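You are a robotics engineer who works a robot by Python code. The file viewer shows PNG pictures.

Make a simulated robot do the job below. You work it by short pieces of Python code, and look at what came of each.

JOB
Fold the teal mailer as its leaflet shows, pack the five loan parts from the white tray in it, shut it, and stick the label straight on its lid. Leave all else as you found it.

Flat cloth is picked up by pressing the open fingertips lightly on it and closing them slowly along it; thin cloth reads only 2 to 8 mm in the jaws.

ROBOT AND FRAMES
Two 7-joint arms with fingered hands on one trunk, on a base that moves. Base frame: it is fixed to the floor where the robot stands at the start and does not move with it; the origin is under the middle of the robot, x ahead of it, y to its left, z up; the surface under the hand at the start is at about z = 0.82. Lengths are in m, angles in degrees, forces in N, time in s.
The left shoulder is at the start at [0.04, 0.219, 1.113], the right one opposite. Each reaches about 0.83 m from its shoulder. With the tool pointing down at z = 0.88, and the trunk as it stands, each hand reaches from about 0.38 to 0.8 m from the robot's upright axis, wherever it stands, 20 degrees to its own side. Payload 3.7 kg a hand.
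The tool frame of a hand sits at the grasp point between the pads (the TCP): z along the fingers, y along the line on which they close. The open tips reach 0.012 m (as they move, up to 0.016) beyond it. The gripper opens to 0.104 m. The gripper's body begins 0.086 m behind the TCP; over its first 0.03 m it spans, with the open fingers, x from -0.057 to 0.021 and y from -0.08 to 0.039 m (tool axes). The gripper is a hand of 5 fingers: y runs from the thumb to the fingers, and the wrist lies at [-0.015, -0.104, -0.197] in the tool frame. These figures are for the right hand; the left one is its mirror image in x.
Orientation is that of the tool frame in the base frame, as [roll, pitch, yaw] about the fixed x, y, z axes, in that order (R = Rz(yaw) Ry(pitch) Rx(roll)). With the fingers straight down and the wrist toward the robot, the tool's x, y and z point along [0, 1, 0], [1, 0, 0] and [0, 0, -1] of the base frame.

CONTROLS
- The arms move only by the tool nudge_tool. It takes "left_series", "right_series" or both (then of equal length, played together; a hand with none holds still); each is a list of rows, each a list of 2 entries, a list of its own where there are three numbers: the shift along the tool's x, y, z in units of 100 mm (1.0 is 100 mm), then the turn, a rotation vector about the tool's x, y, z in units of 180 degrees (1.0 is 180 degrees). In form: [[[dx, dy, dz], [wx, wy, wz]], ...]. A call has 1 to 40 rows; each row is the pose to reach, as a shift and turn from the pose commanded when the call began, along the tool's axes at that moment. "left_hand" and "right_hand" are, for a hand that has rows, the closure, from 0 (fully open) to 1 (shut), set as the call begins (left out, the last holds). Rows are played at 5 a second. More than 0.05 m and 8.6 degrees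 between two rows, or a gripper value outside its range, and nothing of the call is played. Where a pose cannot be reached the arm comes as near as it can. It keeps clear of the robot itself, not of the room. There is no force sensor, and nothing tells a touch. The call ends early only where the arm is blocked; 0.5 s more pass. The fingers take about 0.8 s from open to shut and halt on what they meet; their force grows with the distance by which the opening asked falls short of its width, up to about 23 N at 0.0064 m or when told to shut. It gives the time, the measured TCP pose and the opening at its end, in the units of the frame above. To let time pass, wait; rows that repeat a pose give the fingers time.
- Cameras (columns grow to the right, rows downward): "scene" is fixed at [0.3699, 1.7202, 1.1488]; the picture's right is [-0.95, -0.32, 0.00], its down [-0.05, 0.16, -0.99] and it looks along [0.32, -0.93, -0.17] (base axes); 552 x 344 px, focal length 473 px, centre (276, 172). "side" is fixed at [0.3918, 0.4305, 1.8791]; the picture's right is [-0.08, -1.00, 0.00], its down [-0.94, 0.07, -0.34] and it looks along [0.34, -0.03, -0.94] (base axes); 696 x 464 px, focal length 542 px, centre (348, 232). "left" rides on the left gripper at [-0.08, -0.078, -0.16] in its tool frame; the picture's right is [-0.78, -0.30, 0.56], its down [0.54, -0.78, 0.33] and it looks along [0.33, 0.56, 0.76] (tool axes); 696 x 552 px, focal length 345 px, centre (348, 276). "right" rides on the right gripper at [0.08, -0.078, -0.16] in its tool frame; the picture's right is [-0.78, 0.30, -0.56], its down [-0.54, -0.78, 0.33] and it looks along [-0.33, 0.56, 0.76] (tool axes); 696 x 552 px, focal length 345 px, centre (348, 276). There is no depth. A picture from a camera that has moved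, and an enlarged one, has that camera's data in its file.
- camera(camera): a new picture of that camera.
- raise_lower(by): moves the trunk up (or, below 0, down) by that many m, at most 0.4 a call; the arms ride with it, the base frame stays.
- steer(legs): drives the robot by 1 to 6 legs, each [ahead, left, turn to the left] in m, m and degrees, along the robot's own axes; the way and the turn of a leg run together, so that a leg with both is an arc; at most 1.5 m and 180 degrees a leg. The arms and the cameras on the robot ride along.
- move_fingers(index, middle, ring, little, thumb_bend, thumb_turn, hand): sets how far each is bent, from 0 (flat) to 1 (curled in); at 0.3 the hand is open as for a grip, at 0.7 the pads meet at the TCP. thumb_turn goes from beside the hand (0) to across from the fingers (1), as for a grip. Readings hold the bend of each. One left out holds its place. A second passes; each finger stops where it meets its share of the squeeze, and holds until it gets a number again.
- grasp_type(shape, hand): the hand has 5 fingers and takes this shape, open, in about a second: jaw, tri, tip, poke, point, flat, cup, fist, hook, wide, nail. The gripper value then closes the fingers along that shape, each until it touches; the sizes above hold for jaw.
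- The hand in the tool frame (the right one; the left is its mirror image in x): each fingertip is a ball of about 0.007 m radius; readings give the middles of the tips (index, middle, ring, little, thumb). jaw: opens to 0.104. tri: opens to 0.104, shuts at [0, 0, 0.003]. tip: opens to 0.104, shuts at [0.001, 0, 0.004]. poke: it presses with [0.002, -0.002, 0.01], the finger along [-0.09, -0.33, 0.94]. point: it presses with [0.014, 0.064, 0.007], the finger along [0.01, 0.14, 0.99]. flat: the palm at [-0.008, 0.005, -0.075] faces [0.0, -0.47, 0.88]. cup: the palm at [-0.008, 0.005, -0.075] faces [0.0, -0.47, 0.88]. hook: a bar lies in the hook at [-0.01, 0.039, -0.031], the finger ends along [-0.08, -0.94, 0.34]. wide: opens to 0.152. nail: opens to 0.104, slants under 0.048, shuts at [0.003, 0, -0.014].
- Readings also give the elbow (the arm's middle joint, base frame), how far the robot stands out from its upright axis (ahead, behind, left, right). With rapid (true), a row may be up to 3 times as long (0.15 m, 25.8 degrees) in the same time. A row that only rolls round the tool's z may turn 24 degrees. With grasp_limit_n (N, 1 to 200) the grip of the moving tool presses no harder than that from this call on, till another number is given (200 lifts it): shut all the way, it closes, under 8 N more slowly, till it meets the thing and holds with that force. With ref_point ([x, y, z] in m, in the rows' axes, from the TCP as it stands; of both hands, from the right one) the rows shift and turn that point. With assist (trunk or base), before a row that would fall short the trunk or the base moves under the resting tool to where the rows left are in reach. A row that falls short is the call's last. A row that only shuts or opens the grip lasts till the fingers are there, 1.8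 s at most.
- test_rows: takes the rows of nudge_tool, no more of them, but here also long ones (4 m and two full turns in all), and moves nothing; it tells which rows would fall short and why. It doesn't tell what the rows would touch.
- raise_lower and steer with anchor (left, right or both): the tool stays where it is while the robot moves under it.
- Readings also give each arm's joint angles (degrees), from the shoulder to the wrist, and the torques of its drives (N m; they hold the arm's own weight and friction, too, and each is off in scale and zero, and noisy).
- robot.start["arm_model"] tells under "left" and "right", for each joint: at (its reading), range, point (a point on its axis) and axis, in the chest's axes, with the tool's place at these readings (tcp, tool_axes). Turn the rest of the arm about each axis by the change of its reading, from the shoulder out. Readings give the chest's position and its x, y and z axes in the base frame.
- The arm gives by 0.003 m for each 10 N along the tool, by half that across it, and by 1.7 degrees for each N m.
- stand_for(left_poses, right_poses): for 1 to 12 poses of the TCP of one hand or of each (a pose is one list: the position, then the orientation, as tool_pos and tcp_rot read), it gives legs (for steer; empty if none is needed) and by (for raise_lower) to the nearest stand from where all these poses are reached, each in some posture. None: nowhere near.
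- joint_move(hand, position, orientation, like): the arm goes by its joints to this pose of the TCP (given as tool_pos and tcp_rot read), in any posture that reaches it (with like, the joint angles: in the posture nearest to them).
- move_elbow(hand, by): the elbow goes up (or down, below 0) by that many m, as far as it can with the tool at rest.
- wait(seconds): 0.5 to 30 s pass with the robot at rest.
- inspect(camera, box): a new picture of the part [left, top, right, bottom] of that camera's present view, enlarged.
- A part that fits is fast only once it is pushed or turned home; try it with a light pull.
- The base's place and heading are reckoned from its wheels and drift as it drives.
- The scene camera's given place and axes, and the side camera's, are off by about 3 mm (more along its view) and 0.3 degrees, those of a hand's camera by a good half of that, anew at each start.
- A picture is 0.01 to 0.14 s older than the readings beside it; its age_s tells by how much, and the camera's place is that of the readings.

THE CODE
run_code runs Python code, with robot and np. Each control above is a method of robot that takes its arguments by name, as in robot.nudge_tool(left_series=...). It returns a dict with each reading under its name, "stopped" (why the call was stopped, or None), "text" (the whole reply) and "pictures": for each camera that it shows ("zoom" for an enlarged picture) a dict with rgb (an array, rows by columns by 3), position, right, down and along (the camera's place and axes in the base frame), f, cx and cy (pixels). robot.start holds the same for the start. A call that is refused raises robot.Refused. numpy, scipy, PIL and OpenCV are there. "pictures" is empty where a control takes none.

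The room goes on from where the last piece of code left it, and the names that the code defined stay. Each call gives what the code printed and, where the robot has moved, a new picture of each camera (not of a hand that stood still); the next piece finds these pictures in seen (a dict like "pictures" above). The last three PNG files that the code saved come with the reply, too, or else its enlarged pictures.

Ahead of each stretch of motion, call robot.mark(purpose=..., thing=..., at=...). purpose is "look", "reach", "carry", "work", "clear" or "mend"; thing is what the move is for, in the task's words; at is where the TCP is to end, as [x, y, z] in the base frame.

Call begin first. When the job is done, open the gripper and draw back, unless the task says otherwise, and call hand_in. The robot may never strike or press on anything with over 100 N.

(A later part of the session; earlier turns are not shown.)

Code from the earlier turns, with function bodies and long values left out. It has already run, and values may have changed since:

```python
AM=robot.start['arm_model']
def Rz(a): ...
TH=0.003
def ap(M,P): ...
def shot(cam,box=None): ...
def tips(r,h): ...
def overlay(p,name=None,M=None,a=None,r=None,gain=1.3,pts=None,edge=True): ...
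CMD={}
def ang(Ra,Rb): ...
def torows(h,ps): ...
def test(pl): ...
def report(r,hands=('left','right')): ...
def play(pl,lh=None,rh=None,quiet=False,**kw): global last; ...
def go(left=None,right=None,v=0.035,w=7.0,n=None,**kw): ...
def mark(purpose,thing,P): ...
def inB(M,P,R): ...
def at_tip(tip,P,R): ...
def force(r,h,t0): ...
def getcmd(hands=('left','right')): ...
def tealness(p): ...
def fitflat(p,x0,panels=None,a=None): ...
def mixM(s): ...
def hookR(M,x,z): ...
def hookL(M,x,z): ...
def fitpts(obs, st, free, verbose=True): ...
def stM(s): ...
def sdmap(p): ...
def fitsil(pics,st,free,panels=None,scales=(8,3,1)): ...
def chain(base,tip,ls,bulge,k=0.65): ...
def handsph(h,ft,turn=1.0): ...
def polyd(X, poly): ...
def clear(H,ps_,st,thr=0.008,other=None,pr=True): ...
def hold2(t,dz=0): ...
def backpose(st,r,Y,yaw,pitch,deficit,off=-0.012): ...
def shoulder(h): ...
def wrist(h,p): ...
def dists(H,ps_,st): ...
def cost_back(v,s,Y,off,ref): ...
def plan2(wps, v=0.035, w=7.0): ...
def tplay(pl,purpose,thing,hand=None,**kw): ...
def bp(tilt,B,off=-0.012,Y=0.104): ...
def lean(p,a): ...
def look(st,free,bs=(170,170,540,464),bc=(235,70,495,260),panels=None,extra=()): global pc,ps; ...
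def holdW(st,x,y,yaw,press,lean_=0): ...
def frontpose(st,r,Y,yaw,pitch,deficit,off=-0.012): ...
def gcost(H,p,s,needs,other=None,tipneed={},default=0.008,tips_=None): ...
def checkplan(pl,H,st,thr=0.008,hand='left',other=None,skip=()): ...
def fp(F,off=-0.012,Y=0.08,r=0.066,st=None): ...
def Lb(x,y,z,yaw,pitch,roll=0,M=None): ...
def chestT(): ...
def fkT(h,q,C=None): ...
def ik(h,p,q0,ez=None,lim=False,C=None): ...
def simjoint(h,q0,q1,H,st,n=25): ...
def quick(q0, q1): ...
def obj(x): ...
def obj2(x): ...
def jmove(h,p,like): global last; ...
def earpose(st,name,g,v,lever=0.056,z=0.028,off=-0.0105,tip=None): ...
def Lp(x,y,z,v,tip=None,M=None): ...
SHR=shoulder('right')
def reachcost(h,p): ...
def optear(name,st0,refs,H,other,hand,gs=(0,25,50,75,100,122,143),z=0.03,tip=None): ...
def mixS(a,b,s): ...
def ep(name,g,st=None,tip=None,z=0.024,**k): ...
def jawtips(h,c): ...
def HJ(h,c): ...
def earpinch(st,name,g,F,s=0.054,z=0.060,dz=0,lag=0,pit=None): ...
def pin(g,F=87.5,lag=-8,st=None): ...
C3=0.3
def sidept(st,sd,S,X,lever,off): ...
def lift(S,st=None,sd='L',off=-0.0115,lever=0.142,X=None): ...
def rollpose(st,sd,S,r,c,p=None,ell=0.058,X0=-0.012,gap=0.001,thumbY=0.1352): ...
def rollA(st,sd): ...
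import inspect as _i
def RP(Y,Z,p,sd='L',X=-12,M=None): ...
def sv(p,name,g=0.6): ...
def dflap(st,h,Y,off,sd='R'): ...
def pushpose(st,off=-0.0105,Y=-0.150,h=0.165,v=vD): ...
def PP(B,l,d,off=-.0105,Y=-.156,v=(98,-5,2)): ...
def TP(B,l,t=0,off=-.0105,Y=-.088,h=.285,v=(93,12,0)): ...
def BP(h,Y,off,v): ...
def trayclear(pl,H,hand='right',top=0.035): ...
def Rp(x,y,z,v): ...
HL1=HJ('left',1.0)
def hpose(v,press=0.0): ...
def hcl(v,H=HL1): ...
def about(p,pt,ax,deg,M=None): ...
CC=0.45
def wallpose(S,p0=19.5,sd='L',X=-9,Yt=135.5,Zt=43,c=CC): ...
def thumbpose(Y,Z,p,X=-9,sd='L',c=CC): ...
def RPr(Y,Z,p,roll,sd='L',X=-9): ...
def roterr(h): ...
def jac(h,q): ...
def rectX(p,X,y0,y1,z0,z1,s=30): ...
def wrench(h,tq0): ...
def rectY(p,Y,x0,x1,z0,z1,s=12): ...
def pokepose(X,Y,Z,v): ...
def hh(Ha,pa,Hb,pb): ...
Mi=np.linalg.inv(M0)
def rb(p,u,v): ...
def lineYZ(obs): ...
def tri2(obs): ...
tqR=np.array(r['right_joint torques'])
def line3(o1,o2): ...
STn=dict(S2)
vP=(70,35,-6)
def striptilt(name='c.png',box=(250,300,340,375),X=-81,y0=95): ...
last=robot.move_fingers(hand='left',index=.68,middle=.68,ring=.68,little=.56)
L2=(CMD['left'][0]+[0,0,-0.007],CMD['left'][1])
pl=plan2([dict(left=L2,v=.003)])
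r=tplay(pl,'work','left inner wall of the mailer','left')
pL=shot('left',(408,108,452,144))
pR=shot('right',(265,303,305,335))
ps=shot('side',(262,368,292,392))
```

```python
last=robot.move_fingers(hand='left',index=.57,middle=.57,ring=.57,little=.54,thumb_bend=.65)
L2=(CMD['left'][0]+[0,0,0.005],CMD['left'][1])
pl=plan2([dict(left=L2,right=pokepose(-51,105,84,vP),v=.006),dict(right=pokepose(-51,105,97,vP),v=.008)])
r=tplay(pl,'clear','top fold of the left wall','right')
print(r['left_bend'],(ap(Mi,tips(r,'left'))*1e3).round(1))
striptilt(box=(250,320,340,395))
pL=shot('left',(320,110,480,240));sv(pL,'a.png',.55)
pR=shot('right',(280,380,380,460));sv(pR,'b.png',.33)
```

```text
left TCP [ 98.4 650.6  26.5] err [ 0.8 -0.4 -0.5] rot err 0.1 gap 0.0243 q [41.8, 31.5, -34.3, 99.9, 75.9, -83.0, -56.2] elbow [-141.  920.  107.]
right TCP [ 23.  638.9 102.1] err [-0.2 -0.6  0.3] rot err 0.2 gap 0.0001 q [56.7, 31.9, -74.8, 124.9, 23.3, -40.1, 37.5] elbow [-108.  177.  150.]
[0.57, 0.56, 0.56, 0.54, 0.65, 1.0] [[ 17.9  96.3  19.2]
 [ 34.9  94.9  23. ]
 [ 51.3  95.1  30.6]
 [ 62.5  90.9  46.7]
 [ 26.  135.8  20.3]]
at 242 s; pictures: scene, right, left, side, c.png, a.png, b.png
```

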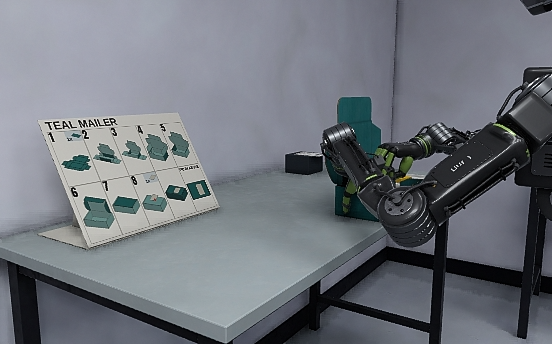

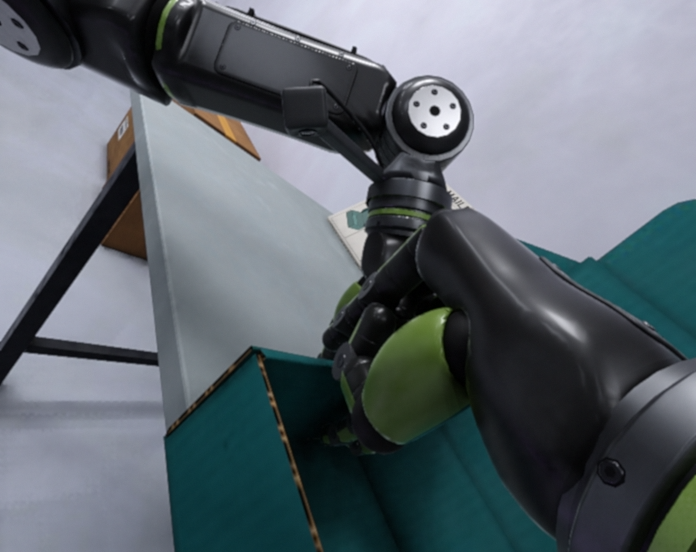

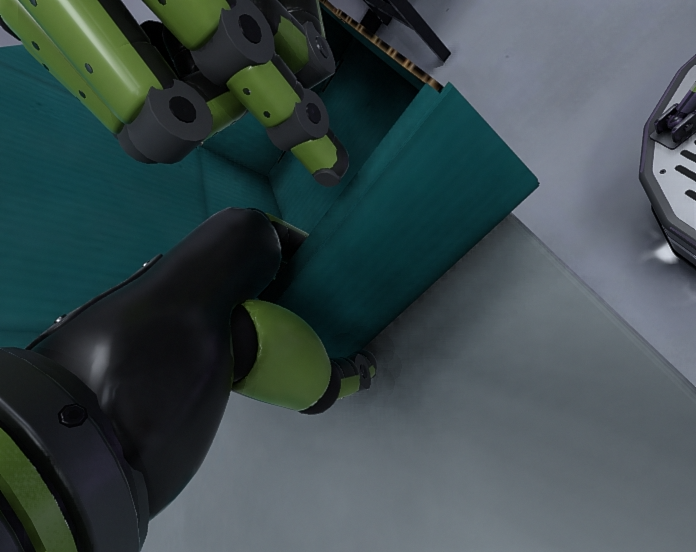

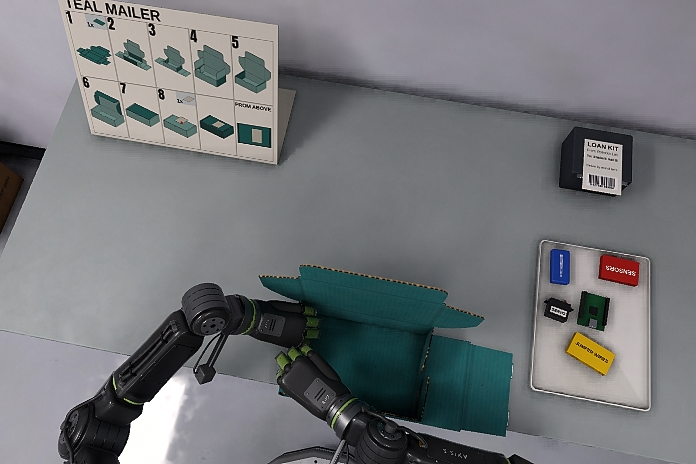

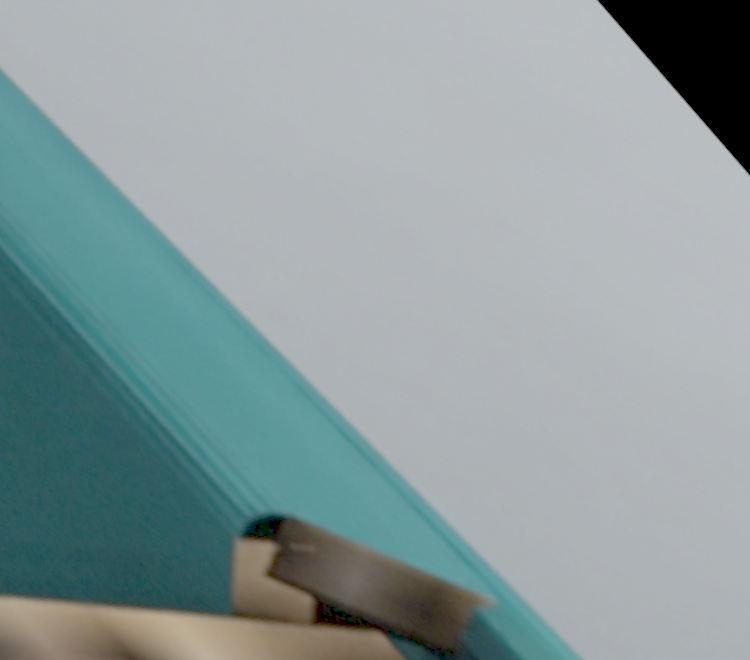

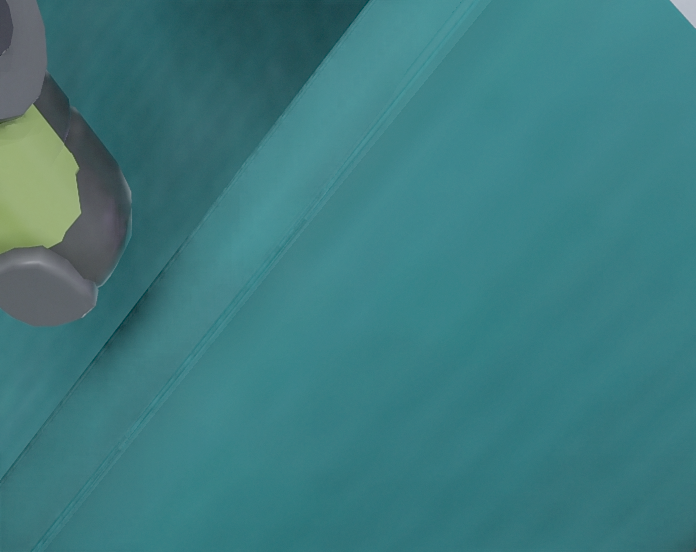

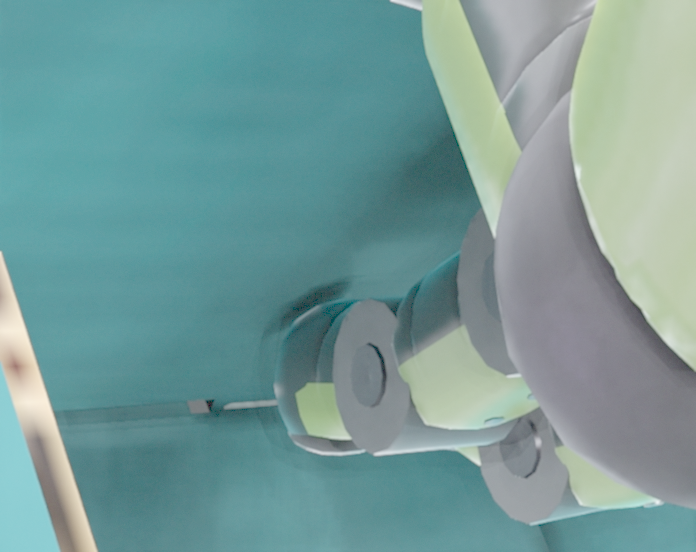

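```python
S2=look(dict(STn,yaw=0,y=0.52),['x','y','yaw','B'],panels=['tuck','dL','dR','iR'])
ST=dict(S2);M0=stM(ST);Mi=np.linalg.inv(M0)
print((ap(Mi,tips(last,'left'))*1e3).round(1),(ap(Mi,CMD['left'][0])*1e3).round(1))
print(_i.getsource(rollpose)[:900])
```

```text
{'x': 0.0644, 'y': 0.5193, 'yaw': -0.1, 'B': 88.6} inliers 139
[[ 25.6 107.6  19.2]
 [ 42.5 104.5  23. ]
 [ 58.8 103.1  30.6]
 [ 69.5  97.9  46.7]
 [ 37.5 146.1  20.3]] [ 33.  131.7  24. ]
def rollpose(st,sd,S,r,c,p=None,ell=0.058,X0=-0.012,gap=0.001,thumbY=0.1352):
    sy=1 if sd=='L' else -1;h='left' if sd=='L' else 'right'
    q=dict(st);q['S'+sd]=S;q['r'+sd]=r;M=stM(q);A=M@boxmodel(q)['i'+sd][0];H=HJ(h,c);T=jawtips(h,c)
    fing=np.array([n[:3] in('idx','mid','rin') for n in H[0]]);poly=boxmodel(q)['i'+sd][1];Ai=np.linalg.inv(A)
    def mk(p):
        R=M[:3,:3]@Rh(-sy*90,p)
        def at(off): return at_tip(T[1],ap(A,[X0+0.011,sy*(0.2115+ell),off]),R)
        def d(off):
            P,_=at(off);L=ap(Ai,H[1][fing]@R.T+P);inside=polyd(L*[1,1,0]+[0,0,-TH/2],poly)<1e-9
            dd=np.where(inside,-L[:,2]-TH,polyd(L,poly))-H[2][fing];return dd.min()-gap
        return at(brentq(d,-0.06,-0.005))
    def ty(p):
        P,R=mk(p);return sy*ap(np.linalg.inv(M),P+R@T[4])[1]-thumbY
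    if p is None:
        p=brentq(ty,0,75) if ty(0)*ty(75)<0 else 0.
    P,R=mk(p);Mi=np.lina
at 242 s; pictures: a.png, b.png
```

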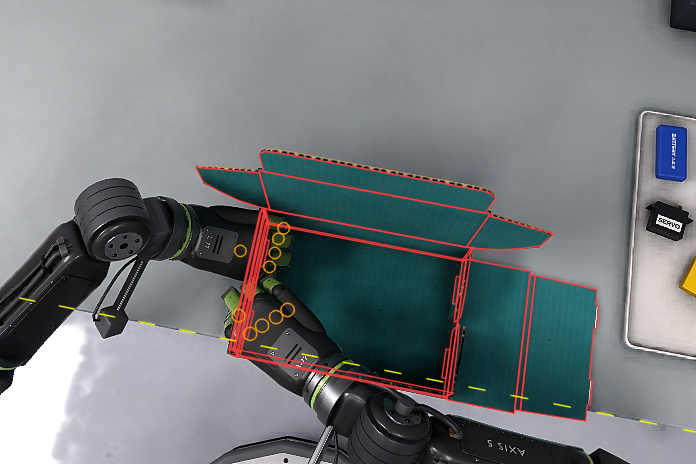

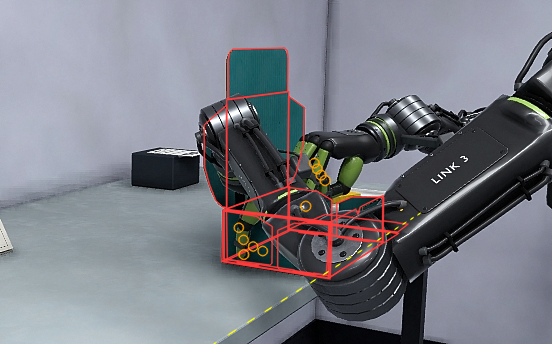

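```python
Lp0=RPr(122.5,24,0,12,X=30)
pl=plan2([dict(left=CMD['left'],right=pokepose(-58,70,125,(70,35,-5)),v=.035),dict(left=Lp0,right=pokepose(-70,-130,135,(68,42,0)),v=.045)])
r=tplay(pl,'clear','top fold of the left wall','right',lh=0.75)
last=robot.grasp_type(shape='jaw',hand='right')
pl=plan2([dict(left=Lp0,n=2)]);r=tplay(pl,'reach','left wall of the mailer','left',lh=1.0,grasp_limit_n=12)
print(r['left_bend'],(ap(Mi,tips(r,'left'))*1e3).round(1))
STt=dict(ST,x=0.043,y=0.537,yaw=-2);Tm=stM(STt)@Mi
Lt=(ap(Tm,Lp0[0]),Tm[:3,:3]@Lp0[1])
pl=plan2([dict(left=Lt,v=.01)]);r=tplay(pl,'carry','mailer','left')
S2=look(STt,['x','y','yaw','B'],panels=['tuck','dL','dR','iR'])
ST=dict(S2);M0=stM(ST);Mi=np.linalg.inv(M0)
print((ap(Mi,tips(last,'left'))*1e3).round(1))
```

```text
left TCP [ 95.3 640.8  26.1] err [ 0.7 -1.  -0.9] rot err 0.3 gap 0.0253 q [42.3, 30.3, -36.1, 102.1, 70.6, -83.1, -47.5] elbow [-138.  914.  105.]
right TCP [ -2.8 383.5 138.7] err [ 1.9 -3.1 -0.6] rot err 0.1 gap 0.0001 q [126.9, 80.7, -147.6, 124.5, 9.1, 26.8, 66.1] elbow [-289.   19.  321.]
left TCP [ 94.3 641.1  26.5] err [-0.3 -0.7 -0.5] rot err 0.4 gap 0.0026 q [42.4, 30.3, -36.1, 102.0, 70.8, -83.3, -47.7] elbow [-138.  914.  105.]
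[0.69, 0.7, 0.7, 0.71, 0.67, 1.0] [[ 25.  115.   18. ]
 [ 41.5 115.5  22.5]
 [ 57.7 115.8  28.5]
 [ 70.  116.4  44. ]
 [ 30.6 134.   20.3]]
left TCP [ 77.1 659.1  27. ] err [-0.1  0.8  0. ] rot err 0.3 gap 0.0042 q [39.6, 34.1, -34.2, 106.0, 73.5, -83.3, -49.2] elbow [-155.  934.  103.]
{'x': 0.06, 'y': 0.5375, 'yaw': 6.5, 'B': 86.4} inliers 131
[[ 24.7 112.   19.2]
 [ 41.5 111.   23. ]
 [ 56.7 110.4  29.7]
 [ 68.3 109.6  43.9]
 [ 32.5 130.6  20.7]]
at 250 s; pictures: scene, right, left, side, a.png, b.png
```

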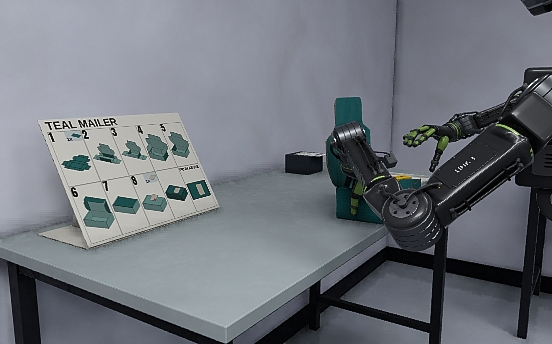

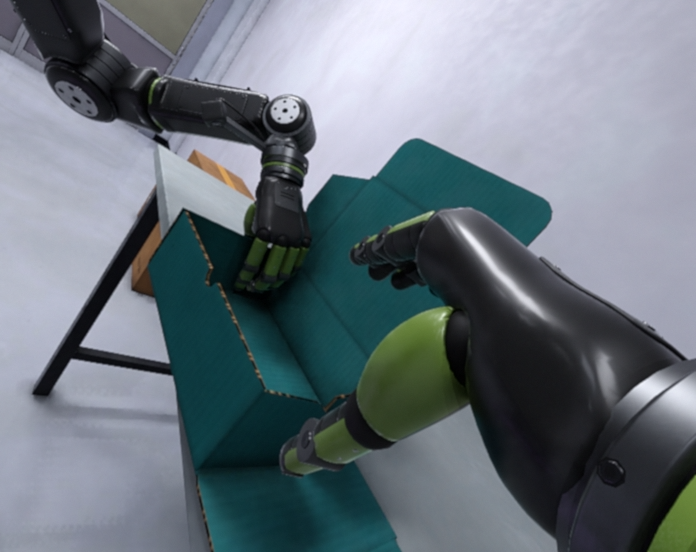

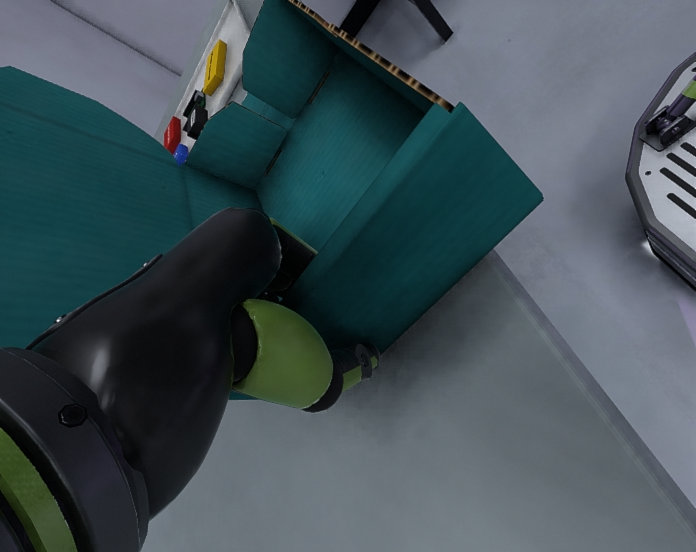

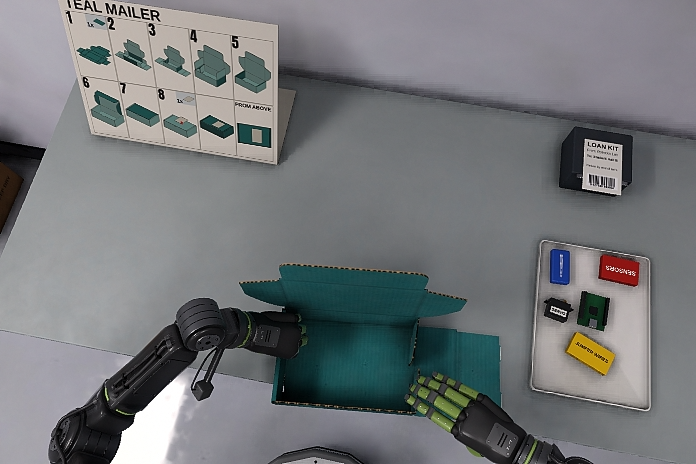

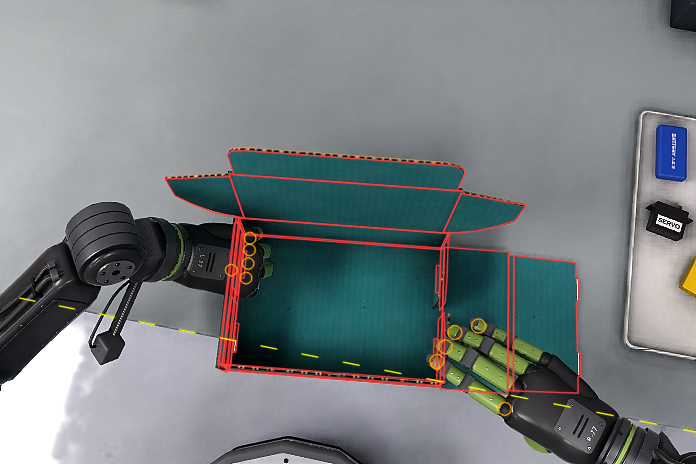

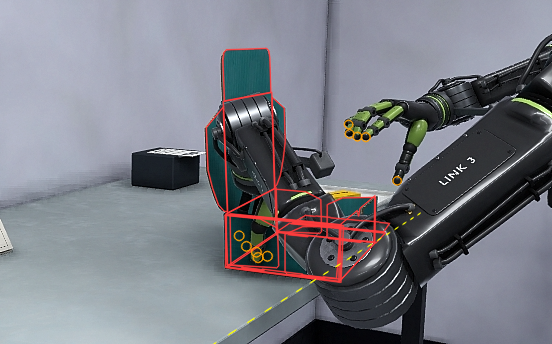

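```python
Lt2=(CMD['left'][0]+[0.002,-0.002,0],Rz(-7.5)@CMD['left'][1])
pl=plan2([dict(left=Lt2,w=3)]);r=tplay(pl,'carry','mailer','left',lh=1.0,grasp_limit_n=200)
S2=look(dict(ST,x=.043,y=.541,yaw=-2),['x','y','yaw','B'],panels=['tuck','dL','dR','iR'])
ST=dict(S2);M0=stM(ST);Mi=np.linalg.inv(M0)
print((ap(Mi,tips(last,'left'))*1e3).round(1));report(last)
p1=shot('right');sv(p1,'c.png',.6)
```

```text
left TCP [ 79.2 657.1  26.6] err [-0.   0.7 -0.4] rot err 0.4 gap 0.0021 q [42.1, 32.9, -35.3, 101.8, 77.9, -86.1, -57.3] elbow [-144.  927.  109.]
{'x': 0.0494, 'y': 0.5375, 'yaw': 0.3, 'B': 86.4} inliers 122
[[ 25.2 112.3  18.3]
 [ 39.6 110.7  22.9]
 [ 55.7 110.8  29.3]
 [ 67.9 109.   43.3]
 [ 32.2 131.   20.4]]
left TCP [ 79.2 657.1  26.6] err [-0.   0.7 -0.4] rot err 0.4 gap 0.0021 q [42.1, 32.9, -35.3, 101.8, 77.9, -86.1, -57.3] elbow [-144.  927.  109.]
right TCP [ -2.7 384.6 139.1] err [ 2.  -1.9 -0.2] rot err 0.1 gap 0.0978 q [126.7, 80.6, -147.4, 124.4, 9.3, 26.8, 65.9] elbow [-289.   19.  321.]
at 251 s; pictures: scene, left, side, a.png, b.png, c.png
```

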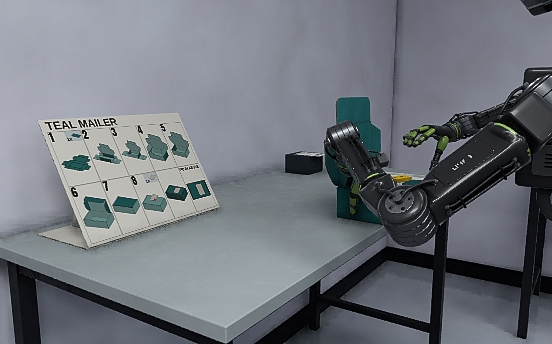

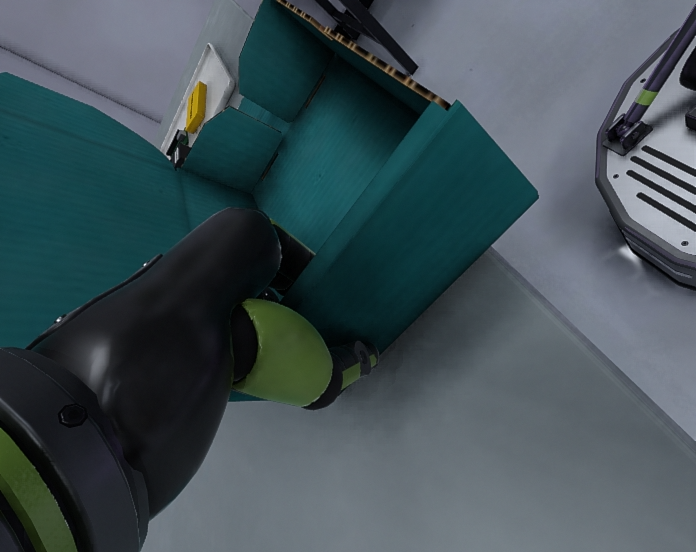

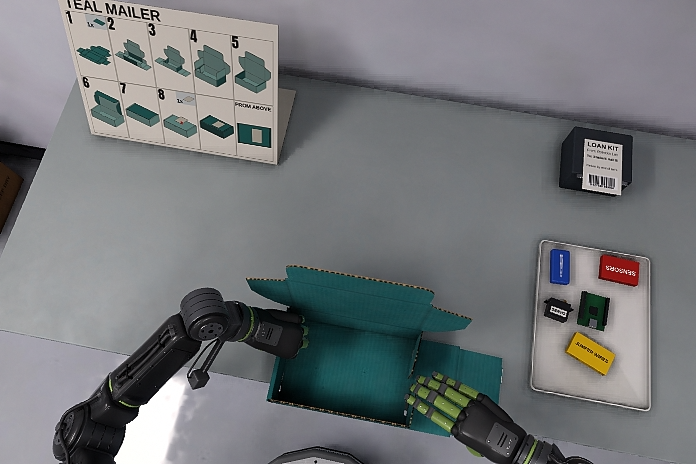

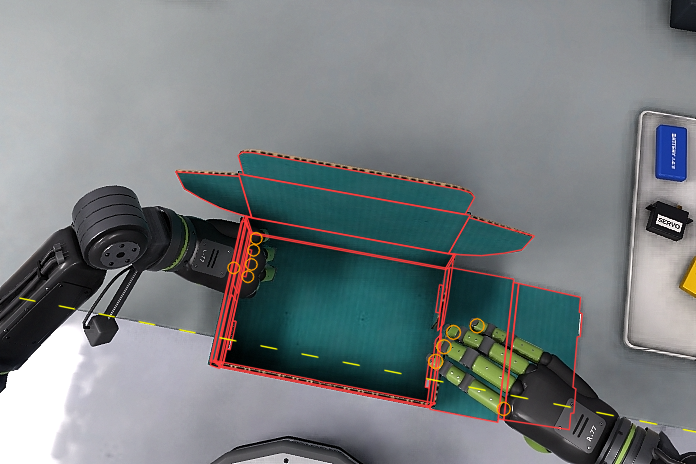

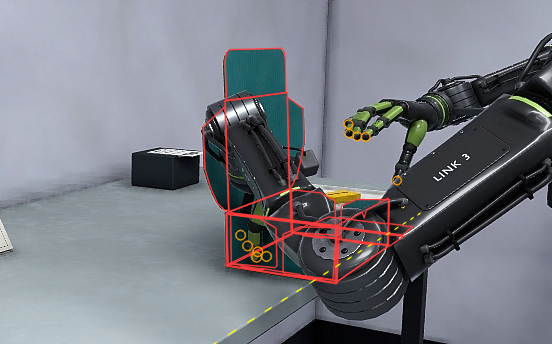

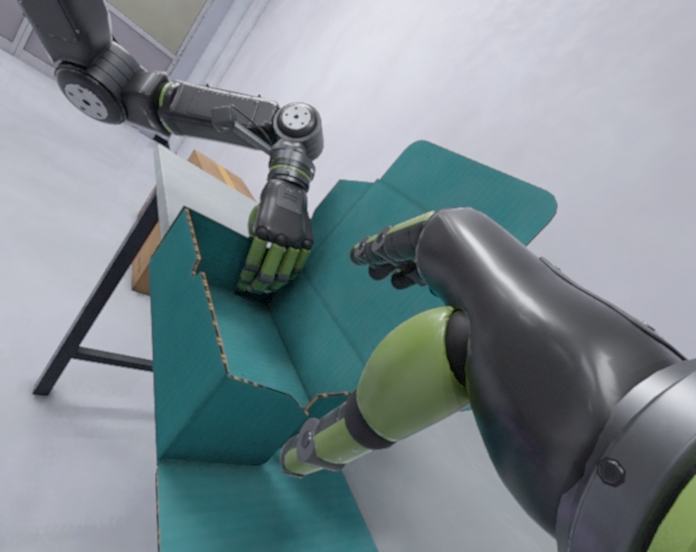

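```python
Lt3=(CMD['left'][0]+[-0.002,0,0],Rz(-1.5)@CMD['left'][1])
r=tplay(plan2([dict(left=Lt3,w=2)]),'carry','mailer','left',quiet=True)
pl=plan2([dict(left=RPr(122,26,0,11,X=30),n=2,w=3),dict(left=RPr(121,75,0,8,X=22),v=.035),dict(left=RPr(108,108,0,4,X=12),v=.035)])
r=tplay(pl,'clear','left wall of the mailer','left',lh=0.5)
S2=look(dict(ST,x=.045,yaw=-1),['x','y','yaw','B'],panels=['tuck','dL','dR','iR'])
ST=dict(S2);M0=stM(ST);Mi=np.linalg.inv(M0)
p1=shot('left');sv(p1,'c.png',.6)
```

```text
left TCP [ 59.9 644.8 111.9] err [-0.9 -0.8  0.9] rot err 0.4 gap 0.0526 q [51.7, 30.8, -33.5, 106.1, 81.7, -95.5, -33.8] elbow [-109.  917.  138.]
{'x': 0.1034, 'y': 0.5402, 'yaw': 0.6, 'B': 98.6} inliers 58
at 254 s; pictures: scene, left, side, a.png, b.png, c.png
```

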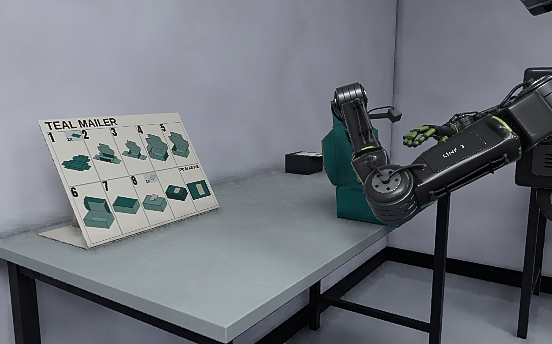

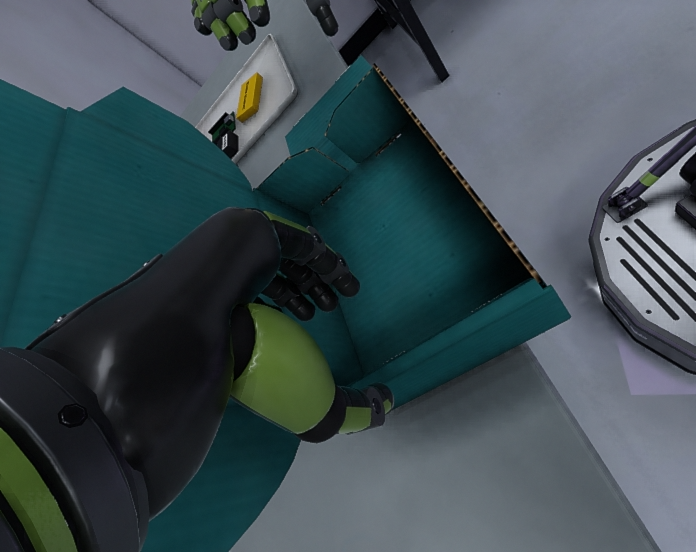

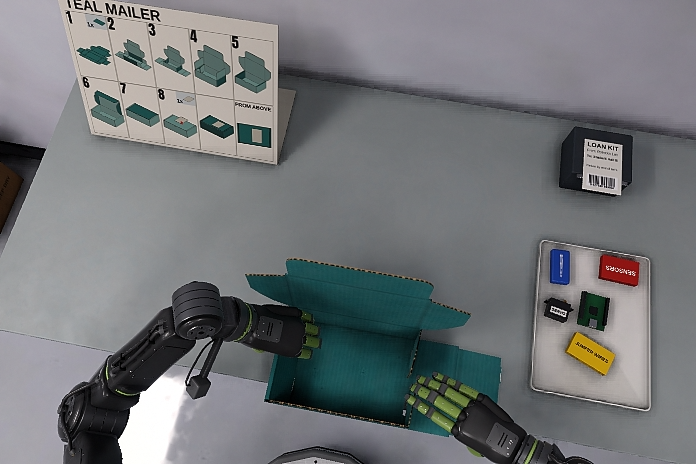

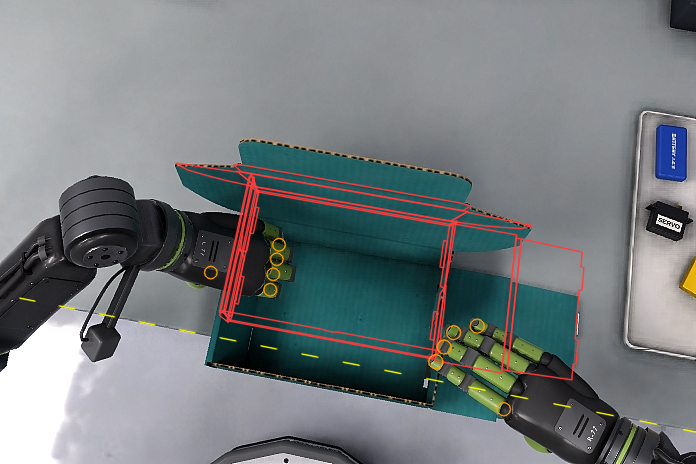

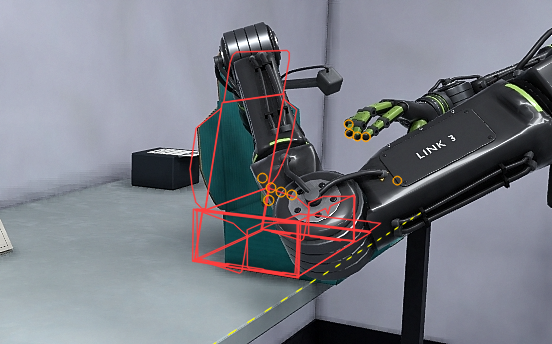

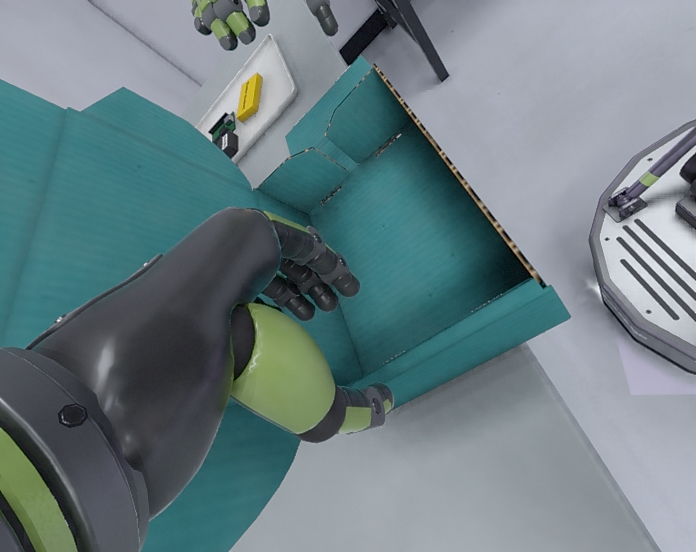

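```python
import inspect as _i
ST=dict(x=0.046,y=0.540,yaw=0,tilt=0,B=84,lid=0,F=91,eFL=90,eBL=90,SL=89,rL=180,eFR=88,eBR=90,dR=0,tuck=0)
ST=look(ST,['x','y','yaw','B'],panels=['tuck','dL','dR','iR','front'])
M0=stM(ST);Mi=np.linalg.inv(M0)
```

```text
{'x': 0.0502, 'y': 0.5398, 'yaw': 0.5, 'B': 84.7} inliers 121
at 254 s; pictures: a.png, b.png
```

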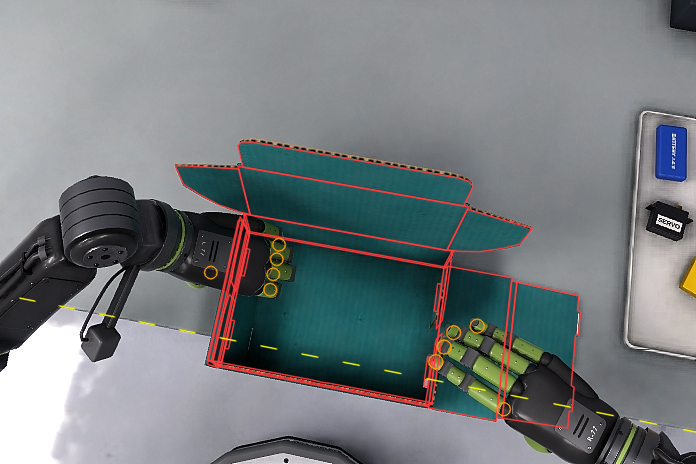

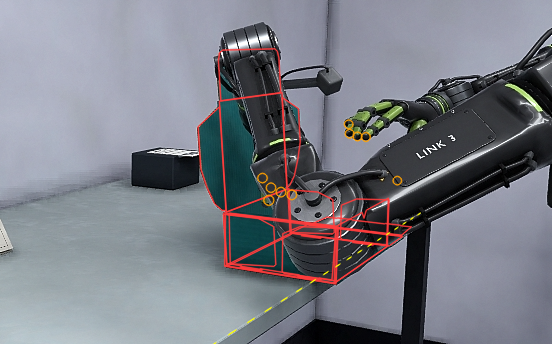

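```python
p=shot('side',(260,270,500,430));sv(p,'a.png',.6)
p=shot('right');sv(p,'b.png',.6)
p=shot('left');sv(p,'c.png',.6)
report(last)
print(robot.start.keys())
print(AM['right']['range'])
print(last['text'])
```

```text
left TCP [ 59.9 644.8 111.9] err [-0.9 -0.8  0.9] rot err 0.4 gap 0.0526 q [51.7, 30.8, -33.5, 106.1, 81.7, -95.5, -33.8] elbow [-109.  917.  138.]
right TCP [ -3.  384.5 139. ] err [ 1.8 -2.1 -0.3] rot err 0.1 gap 0.0978 q [126.7, 80.7, -147.4, 124.5, 9.2, 26.8, 65.9] elbow [-289.   19.  321.]
dict_keys(['stopped', 'text', 'clock', 'left_tool_pos', 'left_tcp_rot', 'left_finger_gap', 'left_shape', 'left_bend', 'left_fingertips', 'left_joint angles', 'left_joint torques', 'left_elbow', 'right_tool_pos', 'right_tcp_rot', 'right_finger_gap', 'right_shape', 'right_bend', 'right_fingertips', 'right_joint angles', 'right_joint torques', 'right_elbow', 'trunk travel left (down, up)', 'robot x, y, heading', 'stands out', 'chest position', 'chest axes', 'pictures', 'arm_model'])
[[-66.0, 170.0], [-23.0, 147.0], [-147.0, 147.0], [2.0, 144.0], [-164.0, 164.0], [-115.0, 115.0], [-172.0, 172.0]]
clock: 254.1
left_tool_pos: [0.5325, 0.5246, 0.9319]
left_tcp_rot: [-179.7, -4.0, -14.5]
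left_finger_gap: 0.0526
left_shape: jaw
left_bend: [0.5, 0.5, 0.5, 0.5, 0.5, 1.0]
left_fingertips: [[-0.0061, 0.0328, 0.0044], [0.0107, 0.033, 0.0032], [0.0271, 0.034, -0.0005], [0.0419, 0.0344, -0.0124], [0.0004, -0.035, 0.003]]
left_joint angles: [51.7, 30.8, -33.5, 106.1, 81.7, -95.5, -33.8]
left_joint torques: [13.01, 2.6, 5.17, 3.72, 0.63, 0.88, -0.23]
left_elbow: [0.4402, 0.8308, 0.958]
right_tool_pos: [0.4043, 0.2895, 0.959]
right_tcp_rot: [138.0, 0.0, 142.8]
right_finger_gap: 0.0978
right_shape: jaw
right_bend: [0.3, 0.3, 0.3, 0.3, 0.34, 0.97]
right_fingertips: [[0.0061, 0.0591, 0.0034], [-0.0105, 0.0586, 0.0039], [-0.0272, 0.0599, 0.0014], [-0.0434, 0.057, -0.0186], [0.0005, -0.0603, 0.0014]]
right_joint angles: [126.7, 80.7, -147.4, 124.5, 9.2, 26.8, 65.9]
right_joint torques: [7.43, -4.6, 6.26, -0.62, 0.6, 0.56, -0.12]
right_elbow: [0.0337, 0.0108, 1.1412]
left joints allow a turn about the tool's z of: [150.0, -180.0]
trunk travel left (down, up): [-0.356, 0.115]
robot x, y, heading: [0.0824, 0.5474, -15.5]
stands out: [0.497, 0.371, 0.448, 0.603]
chest position: [0.0821, 0.5454, 1.1169]
chest axes: [[0.9632, -0.2687, -0.0013], [0.2687, 0.9632, 0.001], [0.001, -0.0013, 1.0]]
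at 254 s; pictures: a.png, b.png, c.png
```

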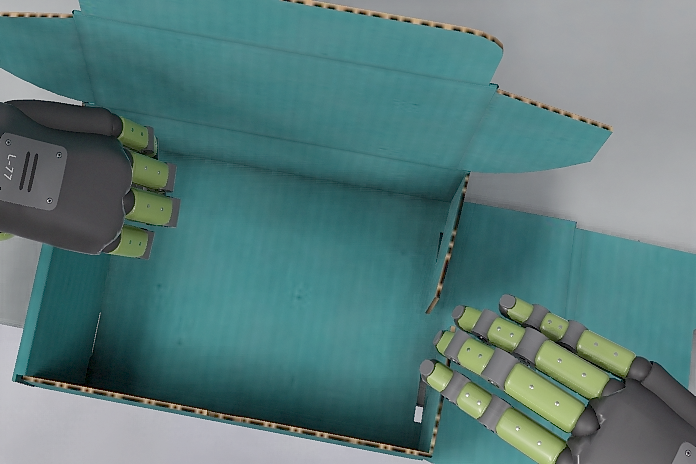

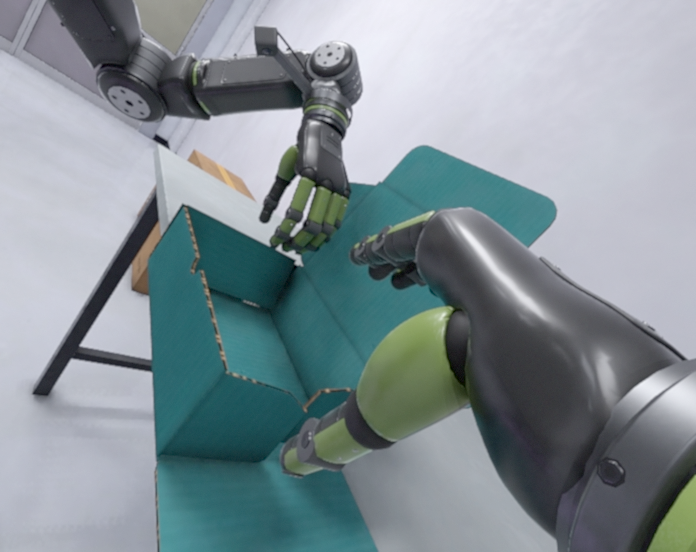

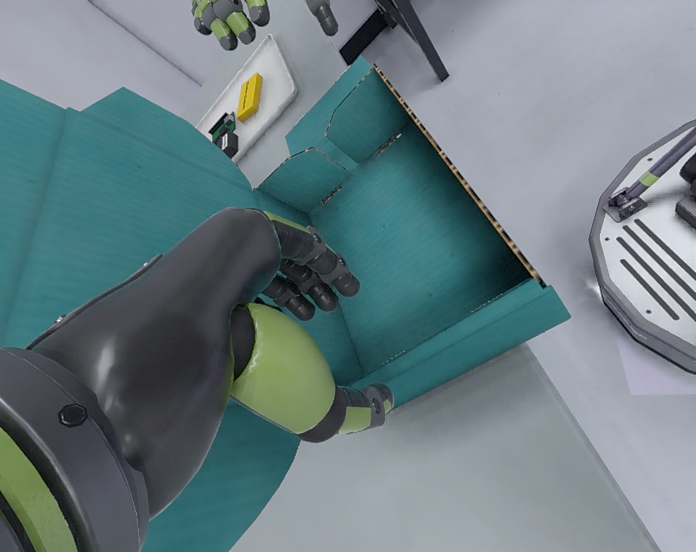

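```python
p=shot('left',(330,250,590,420));sv(p,'a.png',.6)
p=shot('right',(160,195,310,325));sv(p,'b.png',.55)
p=shot('side',(258,290,338,410));sv(p,'c.png',.55)
print(C3,CC,TH)
```

```text
0.3 0.45 0.003
at 254 s; pictures: a.png, b.png, c.png
```

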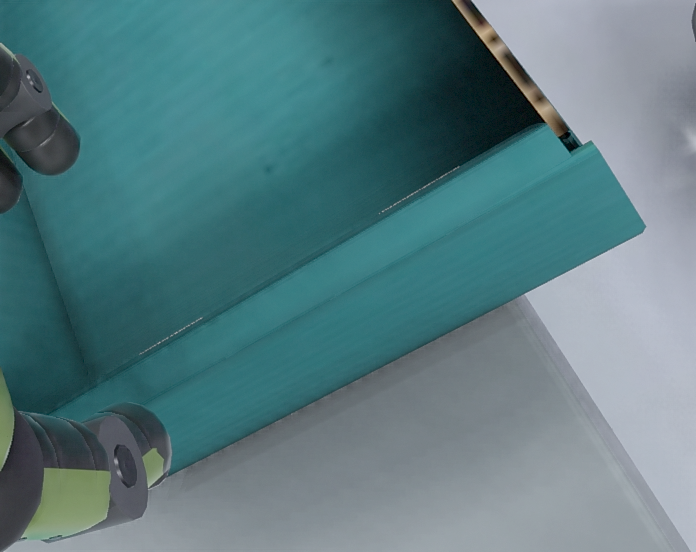

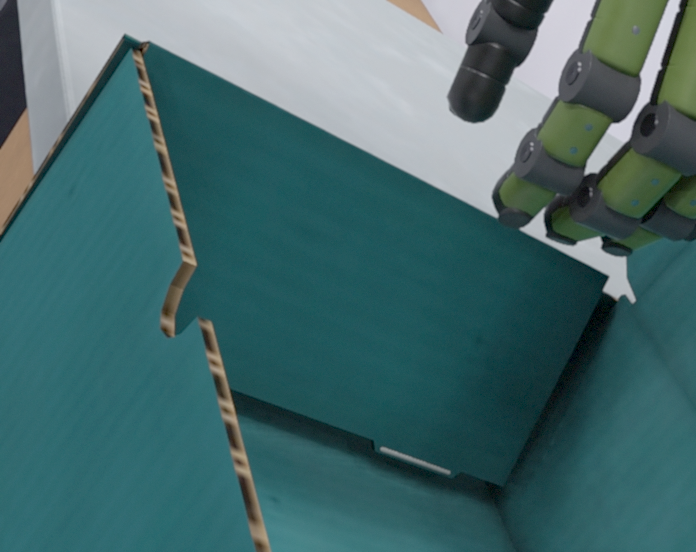

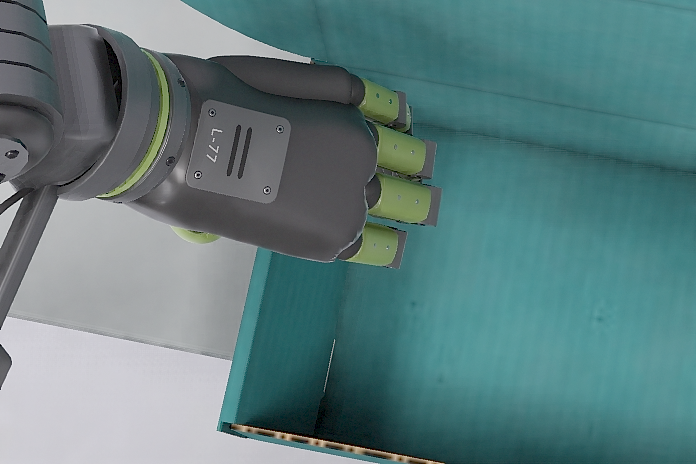

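```python
ps=shot('side',(380,310,500,420));sv(ps,'a.png',.6)
pl_=shot('left',(230,40,420,230));sv(pl_,'b.png',.6)
overlay(pl_,'c.png',M0,ST)
```

```text
at 254 s; pictures: a.png, b.png, c.png
```

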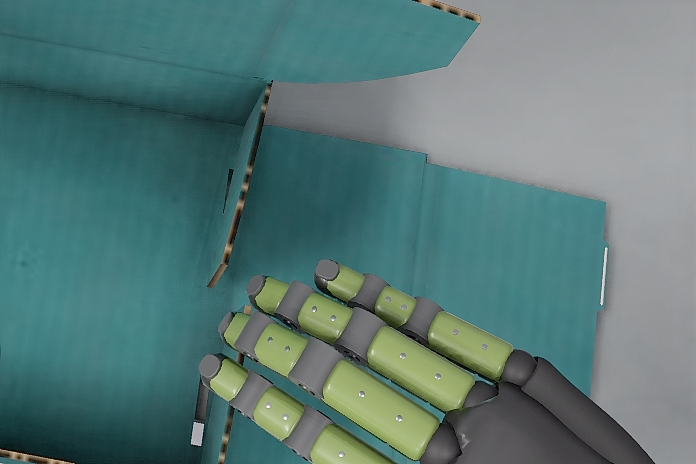

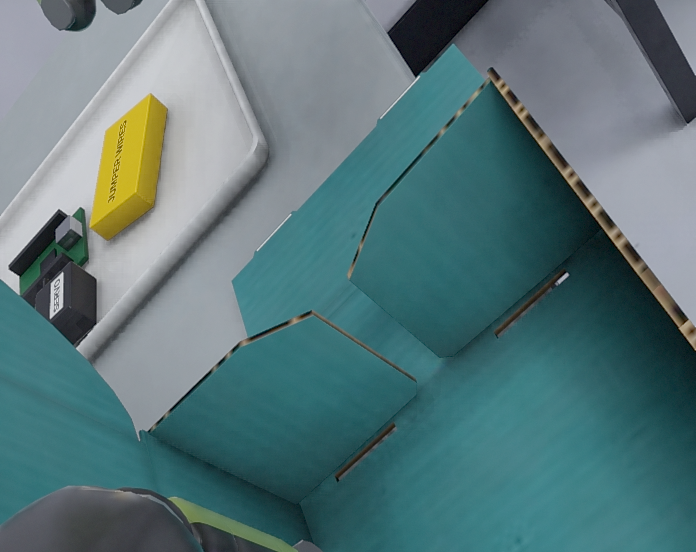

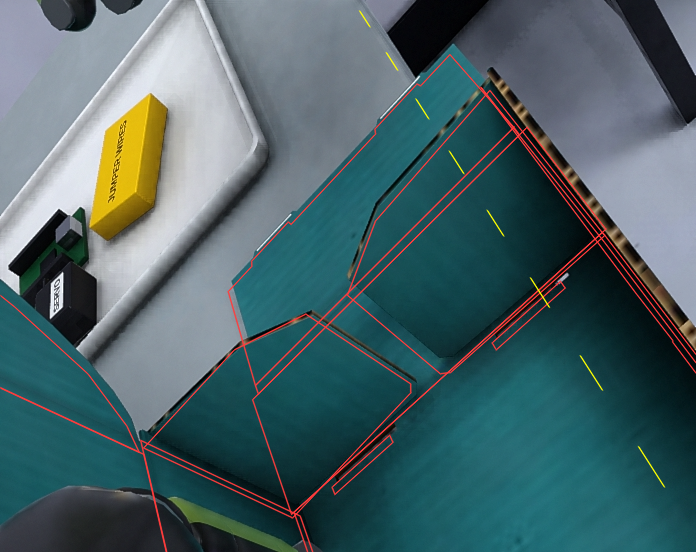

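```python
obsL=[('eFR',(-158,-123,-1.5),pl_,491,78),('eFR',(-154.5,-175,-1.5),pl_,376,203),('eFR',(-142,-200,-1.5),pl_,348,276),
('eBR',(158,-123,-1.5),pl_,147,431),('eBR',(154.5,-175,-1.5),pl_,240,343),('eBR',(142,-200,-1.5),pl_,312,312),('eBR',(88,-200,-1.5),pl_,416,381),
('floor',(-27,-119.5,0),pl_,497,335),('floor',(-60,-119.5,0),pl_,567,275),('floor',(60,-119.5,0),pl_,337,478),('floor',(27,-119.5,0),pl_,394,427),('iR',(-76,-287,0),pl_,455,44),('iR',(76,-287,0),pl_,232,282)]
s1=fitpts(obsL,ST,['x','y','yaw','B','F','eFR','eBR'])
obsS=[('eBR',(158,-123,-1.5),ps,269,82),('eBR',(154.5,-175,-1.5),ps,226,265),('eBR',(142,-200,-1.5),ps,210,286),('iR',(76,-287,0),ps,606,202),('SR',(83,-205,0),ps,427,153),('floor',(-60,-119.5,0),ps,197,445),('floor',(60,-119.5,0),ps,232,169),('dR',(290,-184,-1.5),ps,480,19),('dR',(232,-184,-1.5),ps,448,66)]
s2=fitpts(obsS,ST,['x','y','yaw','B','eBR','lid'])
```

```text
{'x': 0.048, 'y': 0.5361, 'yaw': 0.1, 'B': 84.7, 'F': 91.6, 'eFR': 84.8, 'eBR': 95.0} res mm [0.0, -0.2, -0.0, 0.3, -0.1, -0.1, -0.1, 0.6, -0.2, -0.1, 0.2, -0.3, 0.5, 0.2, 0.1, 0.0, -0.4, -0.6, -0.3, 0.5, 0.0, 0.1, -0.0, 0.0, 0.1, -0.5]
{'x': 0.0488, 'y': 0.5399, 'yaw': 0.6, 'B': 92.9, 'eBR': 99.2, 'lid': -13.6} res mm [-0.8, 10.7, 1.7, -16.7, -0.2, -0.7, -0.5, -0.5, -0.3, 0.2, -0.1, -0.3, 0.8, 0.7, 0.1, -0.9, -0.4, 2.2]
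at 254 s; pictures: none, as the robot has not moved
```

```python
ST.update(x=0.0485,y=0.5395,yaw=0.4,B=84.7,F=91.6,eFR=85,eBR=95,SR=0,rR=0)
M0=stM(ST);Mi=np.linalg.inv(M0)
HR3=HJ('right',C3)
q,p0=lift(0,ST,'R',X=-.065)
pre=(p0[0]+M0[:3,:3]@np.array([-0.04,0,-0.006]),p0[1])
pre0=(pre[0]+np.array([-0.005,0,0.05]),pre[1])
hold=hpose([-5,12,-90,0,0],0.004)
print(CMD['right'][0],pre0[0],pre[0],p0[0],hold[0])
print(clear(HR3,pre,ST,0.02),clear(HR3,p0,ST,0.02))
ups=[lift(S,ST,'R',X=np.interp(S,[0,8,45],[-.065,-.061,-.032]))[1] for S in (4,10,20,30,45,60,75,90)]
back,fw=rollA(ST,'R')
pl=plan2([dict(right=pre0),dict(right=pre),dict(right=p0)]+[dict(right=u) for u in ups]+back+fw)
test(pl)
for nm,p in [('pre',pre),('p0',p0),('45',ups[4]),('90',ups[-1])]+[('fw%d'%i,f['right']) for i,f in enumerate(fw)]:
    w=wrist('right',p);print(nm,(p[0]*1e3).round(),(w*1e3).round(),round(np.linalg.norm(w-SHR),3),hh(HR3,p,HL1,hold))
```

```text
[-0.0047  0.3865  0.1393] [-0.0498  0.2922  0.0741] [-0.0448  0.2922  0.0241] [-0.0048  0.2924  0.0301] [0.0434 0.5515 0.01  ]
[] [('iR', 'th1', -7.3), ('table', 'thT', 6.6)]
every row is in reach
right fingertips at the last pose, as now bent (base frame): [[0.464, 0.38, 0.923], [0.481, 0.376, 0.922], [0.496, 0.371, 0.925], [0.509, 0.353, 0.939], [0.445, 0.286, 0.852]]
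pre [-45. 292.  24.] [-123.   85.   52.] 0.409 (np.float64(197.5), 'midT', 'mid1')
p0 [ -5. 292.  30.] [-83.  85.  58.] 0.429 (np.float64(183.9), 'idxT', 'mid1')
45 [ 22. 331. 132.] [  3. 111. 169.] 0.429 (np.float64(165.9), 'midT', 'mid1')
90 [ 19. 433. 177.] [ 21. 219. 243.] 0.385 (np.float64(110.8), 'midT', 'palm')
fw0 [ 38. 272.  53.] [ 55.  56. 108.] 0.519 (np.float64(195.7), 'midT', 'mid1')
fw1 [ 38. 310.  86.] [ 55.  89. 117.] 0.498 (np.float64(169.5), 'midT', 'mid1')
fw2 [ 38. 347. 104.] [ 54. 125. 128.] 0.478 (np.float64(139.8), 'midT', 'mid1')
fw3 [ 38. 387. 112.] [ 54. 165. 135.] 0.46 (np.float64(106.7), 'midT', 'mid1')
fw4 [ 37. 408. 108.] [ 54. 186. 131.] 0.454 (np.float64(86.5), 'midT', 'mid1')
fw5 [ 37. 427.  96.] [ 54. 205. 118.] 0.454 (np.float64(65.0), 'midT', 'mid1')
fw6 [ 37. 434.  87.] [ 54. 221. 153.] 0.437 (np.float64(44.9), 'midT', 'mid1')
fw7 [ 37. 439.  69.] [ 54. 237. 164.] 0.429 (np.float64(30.8), 'midT', 'mid1')
at 254 s; pictures: scene, side
```

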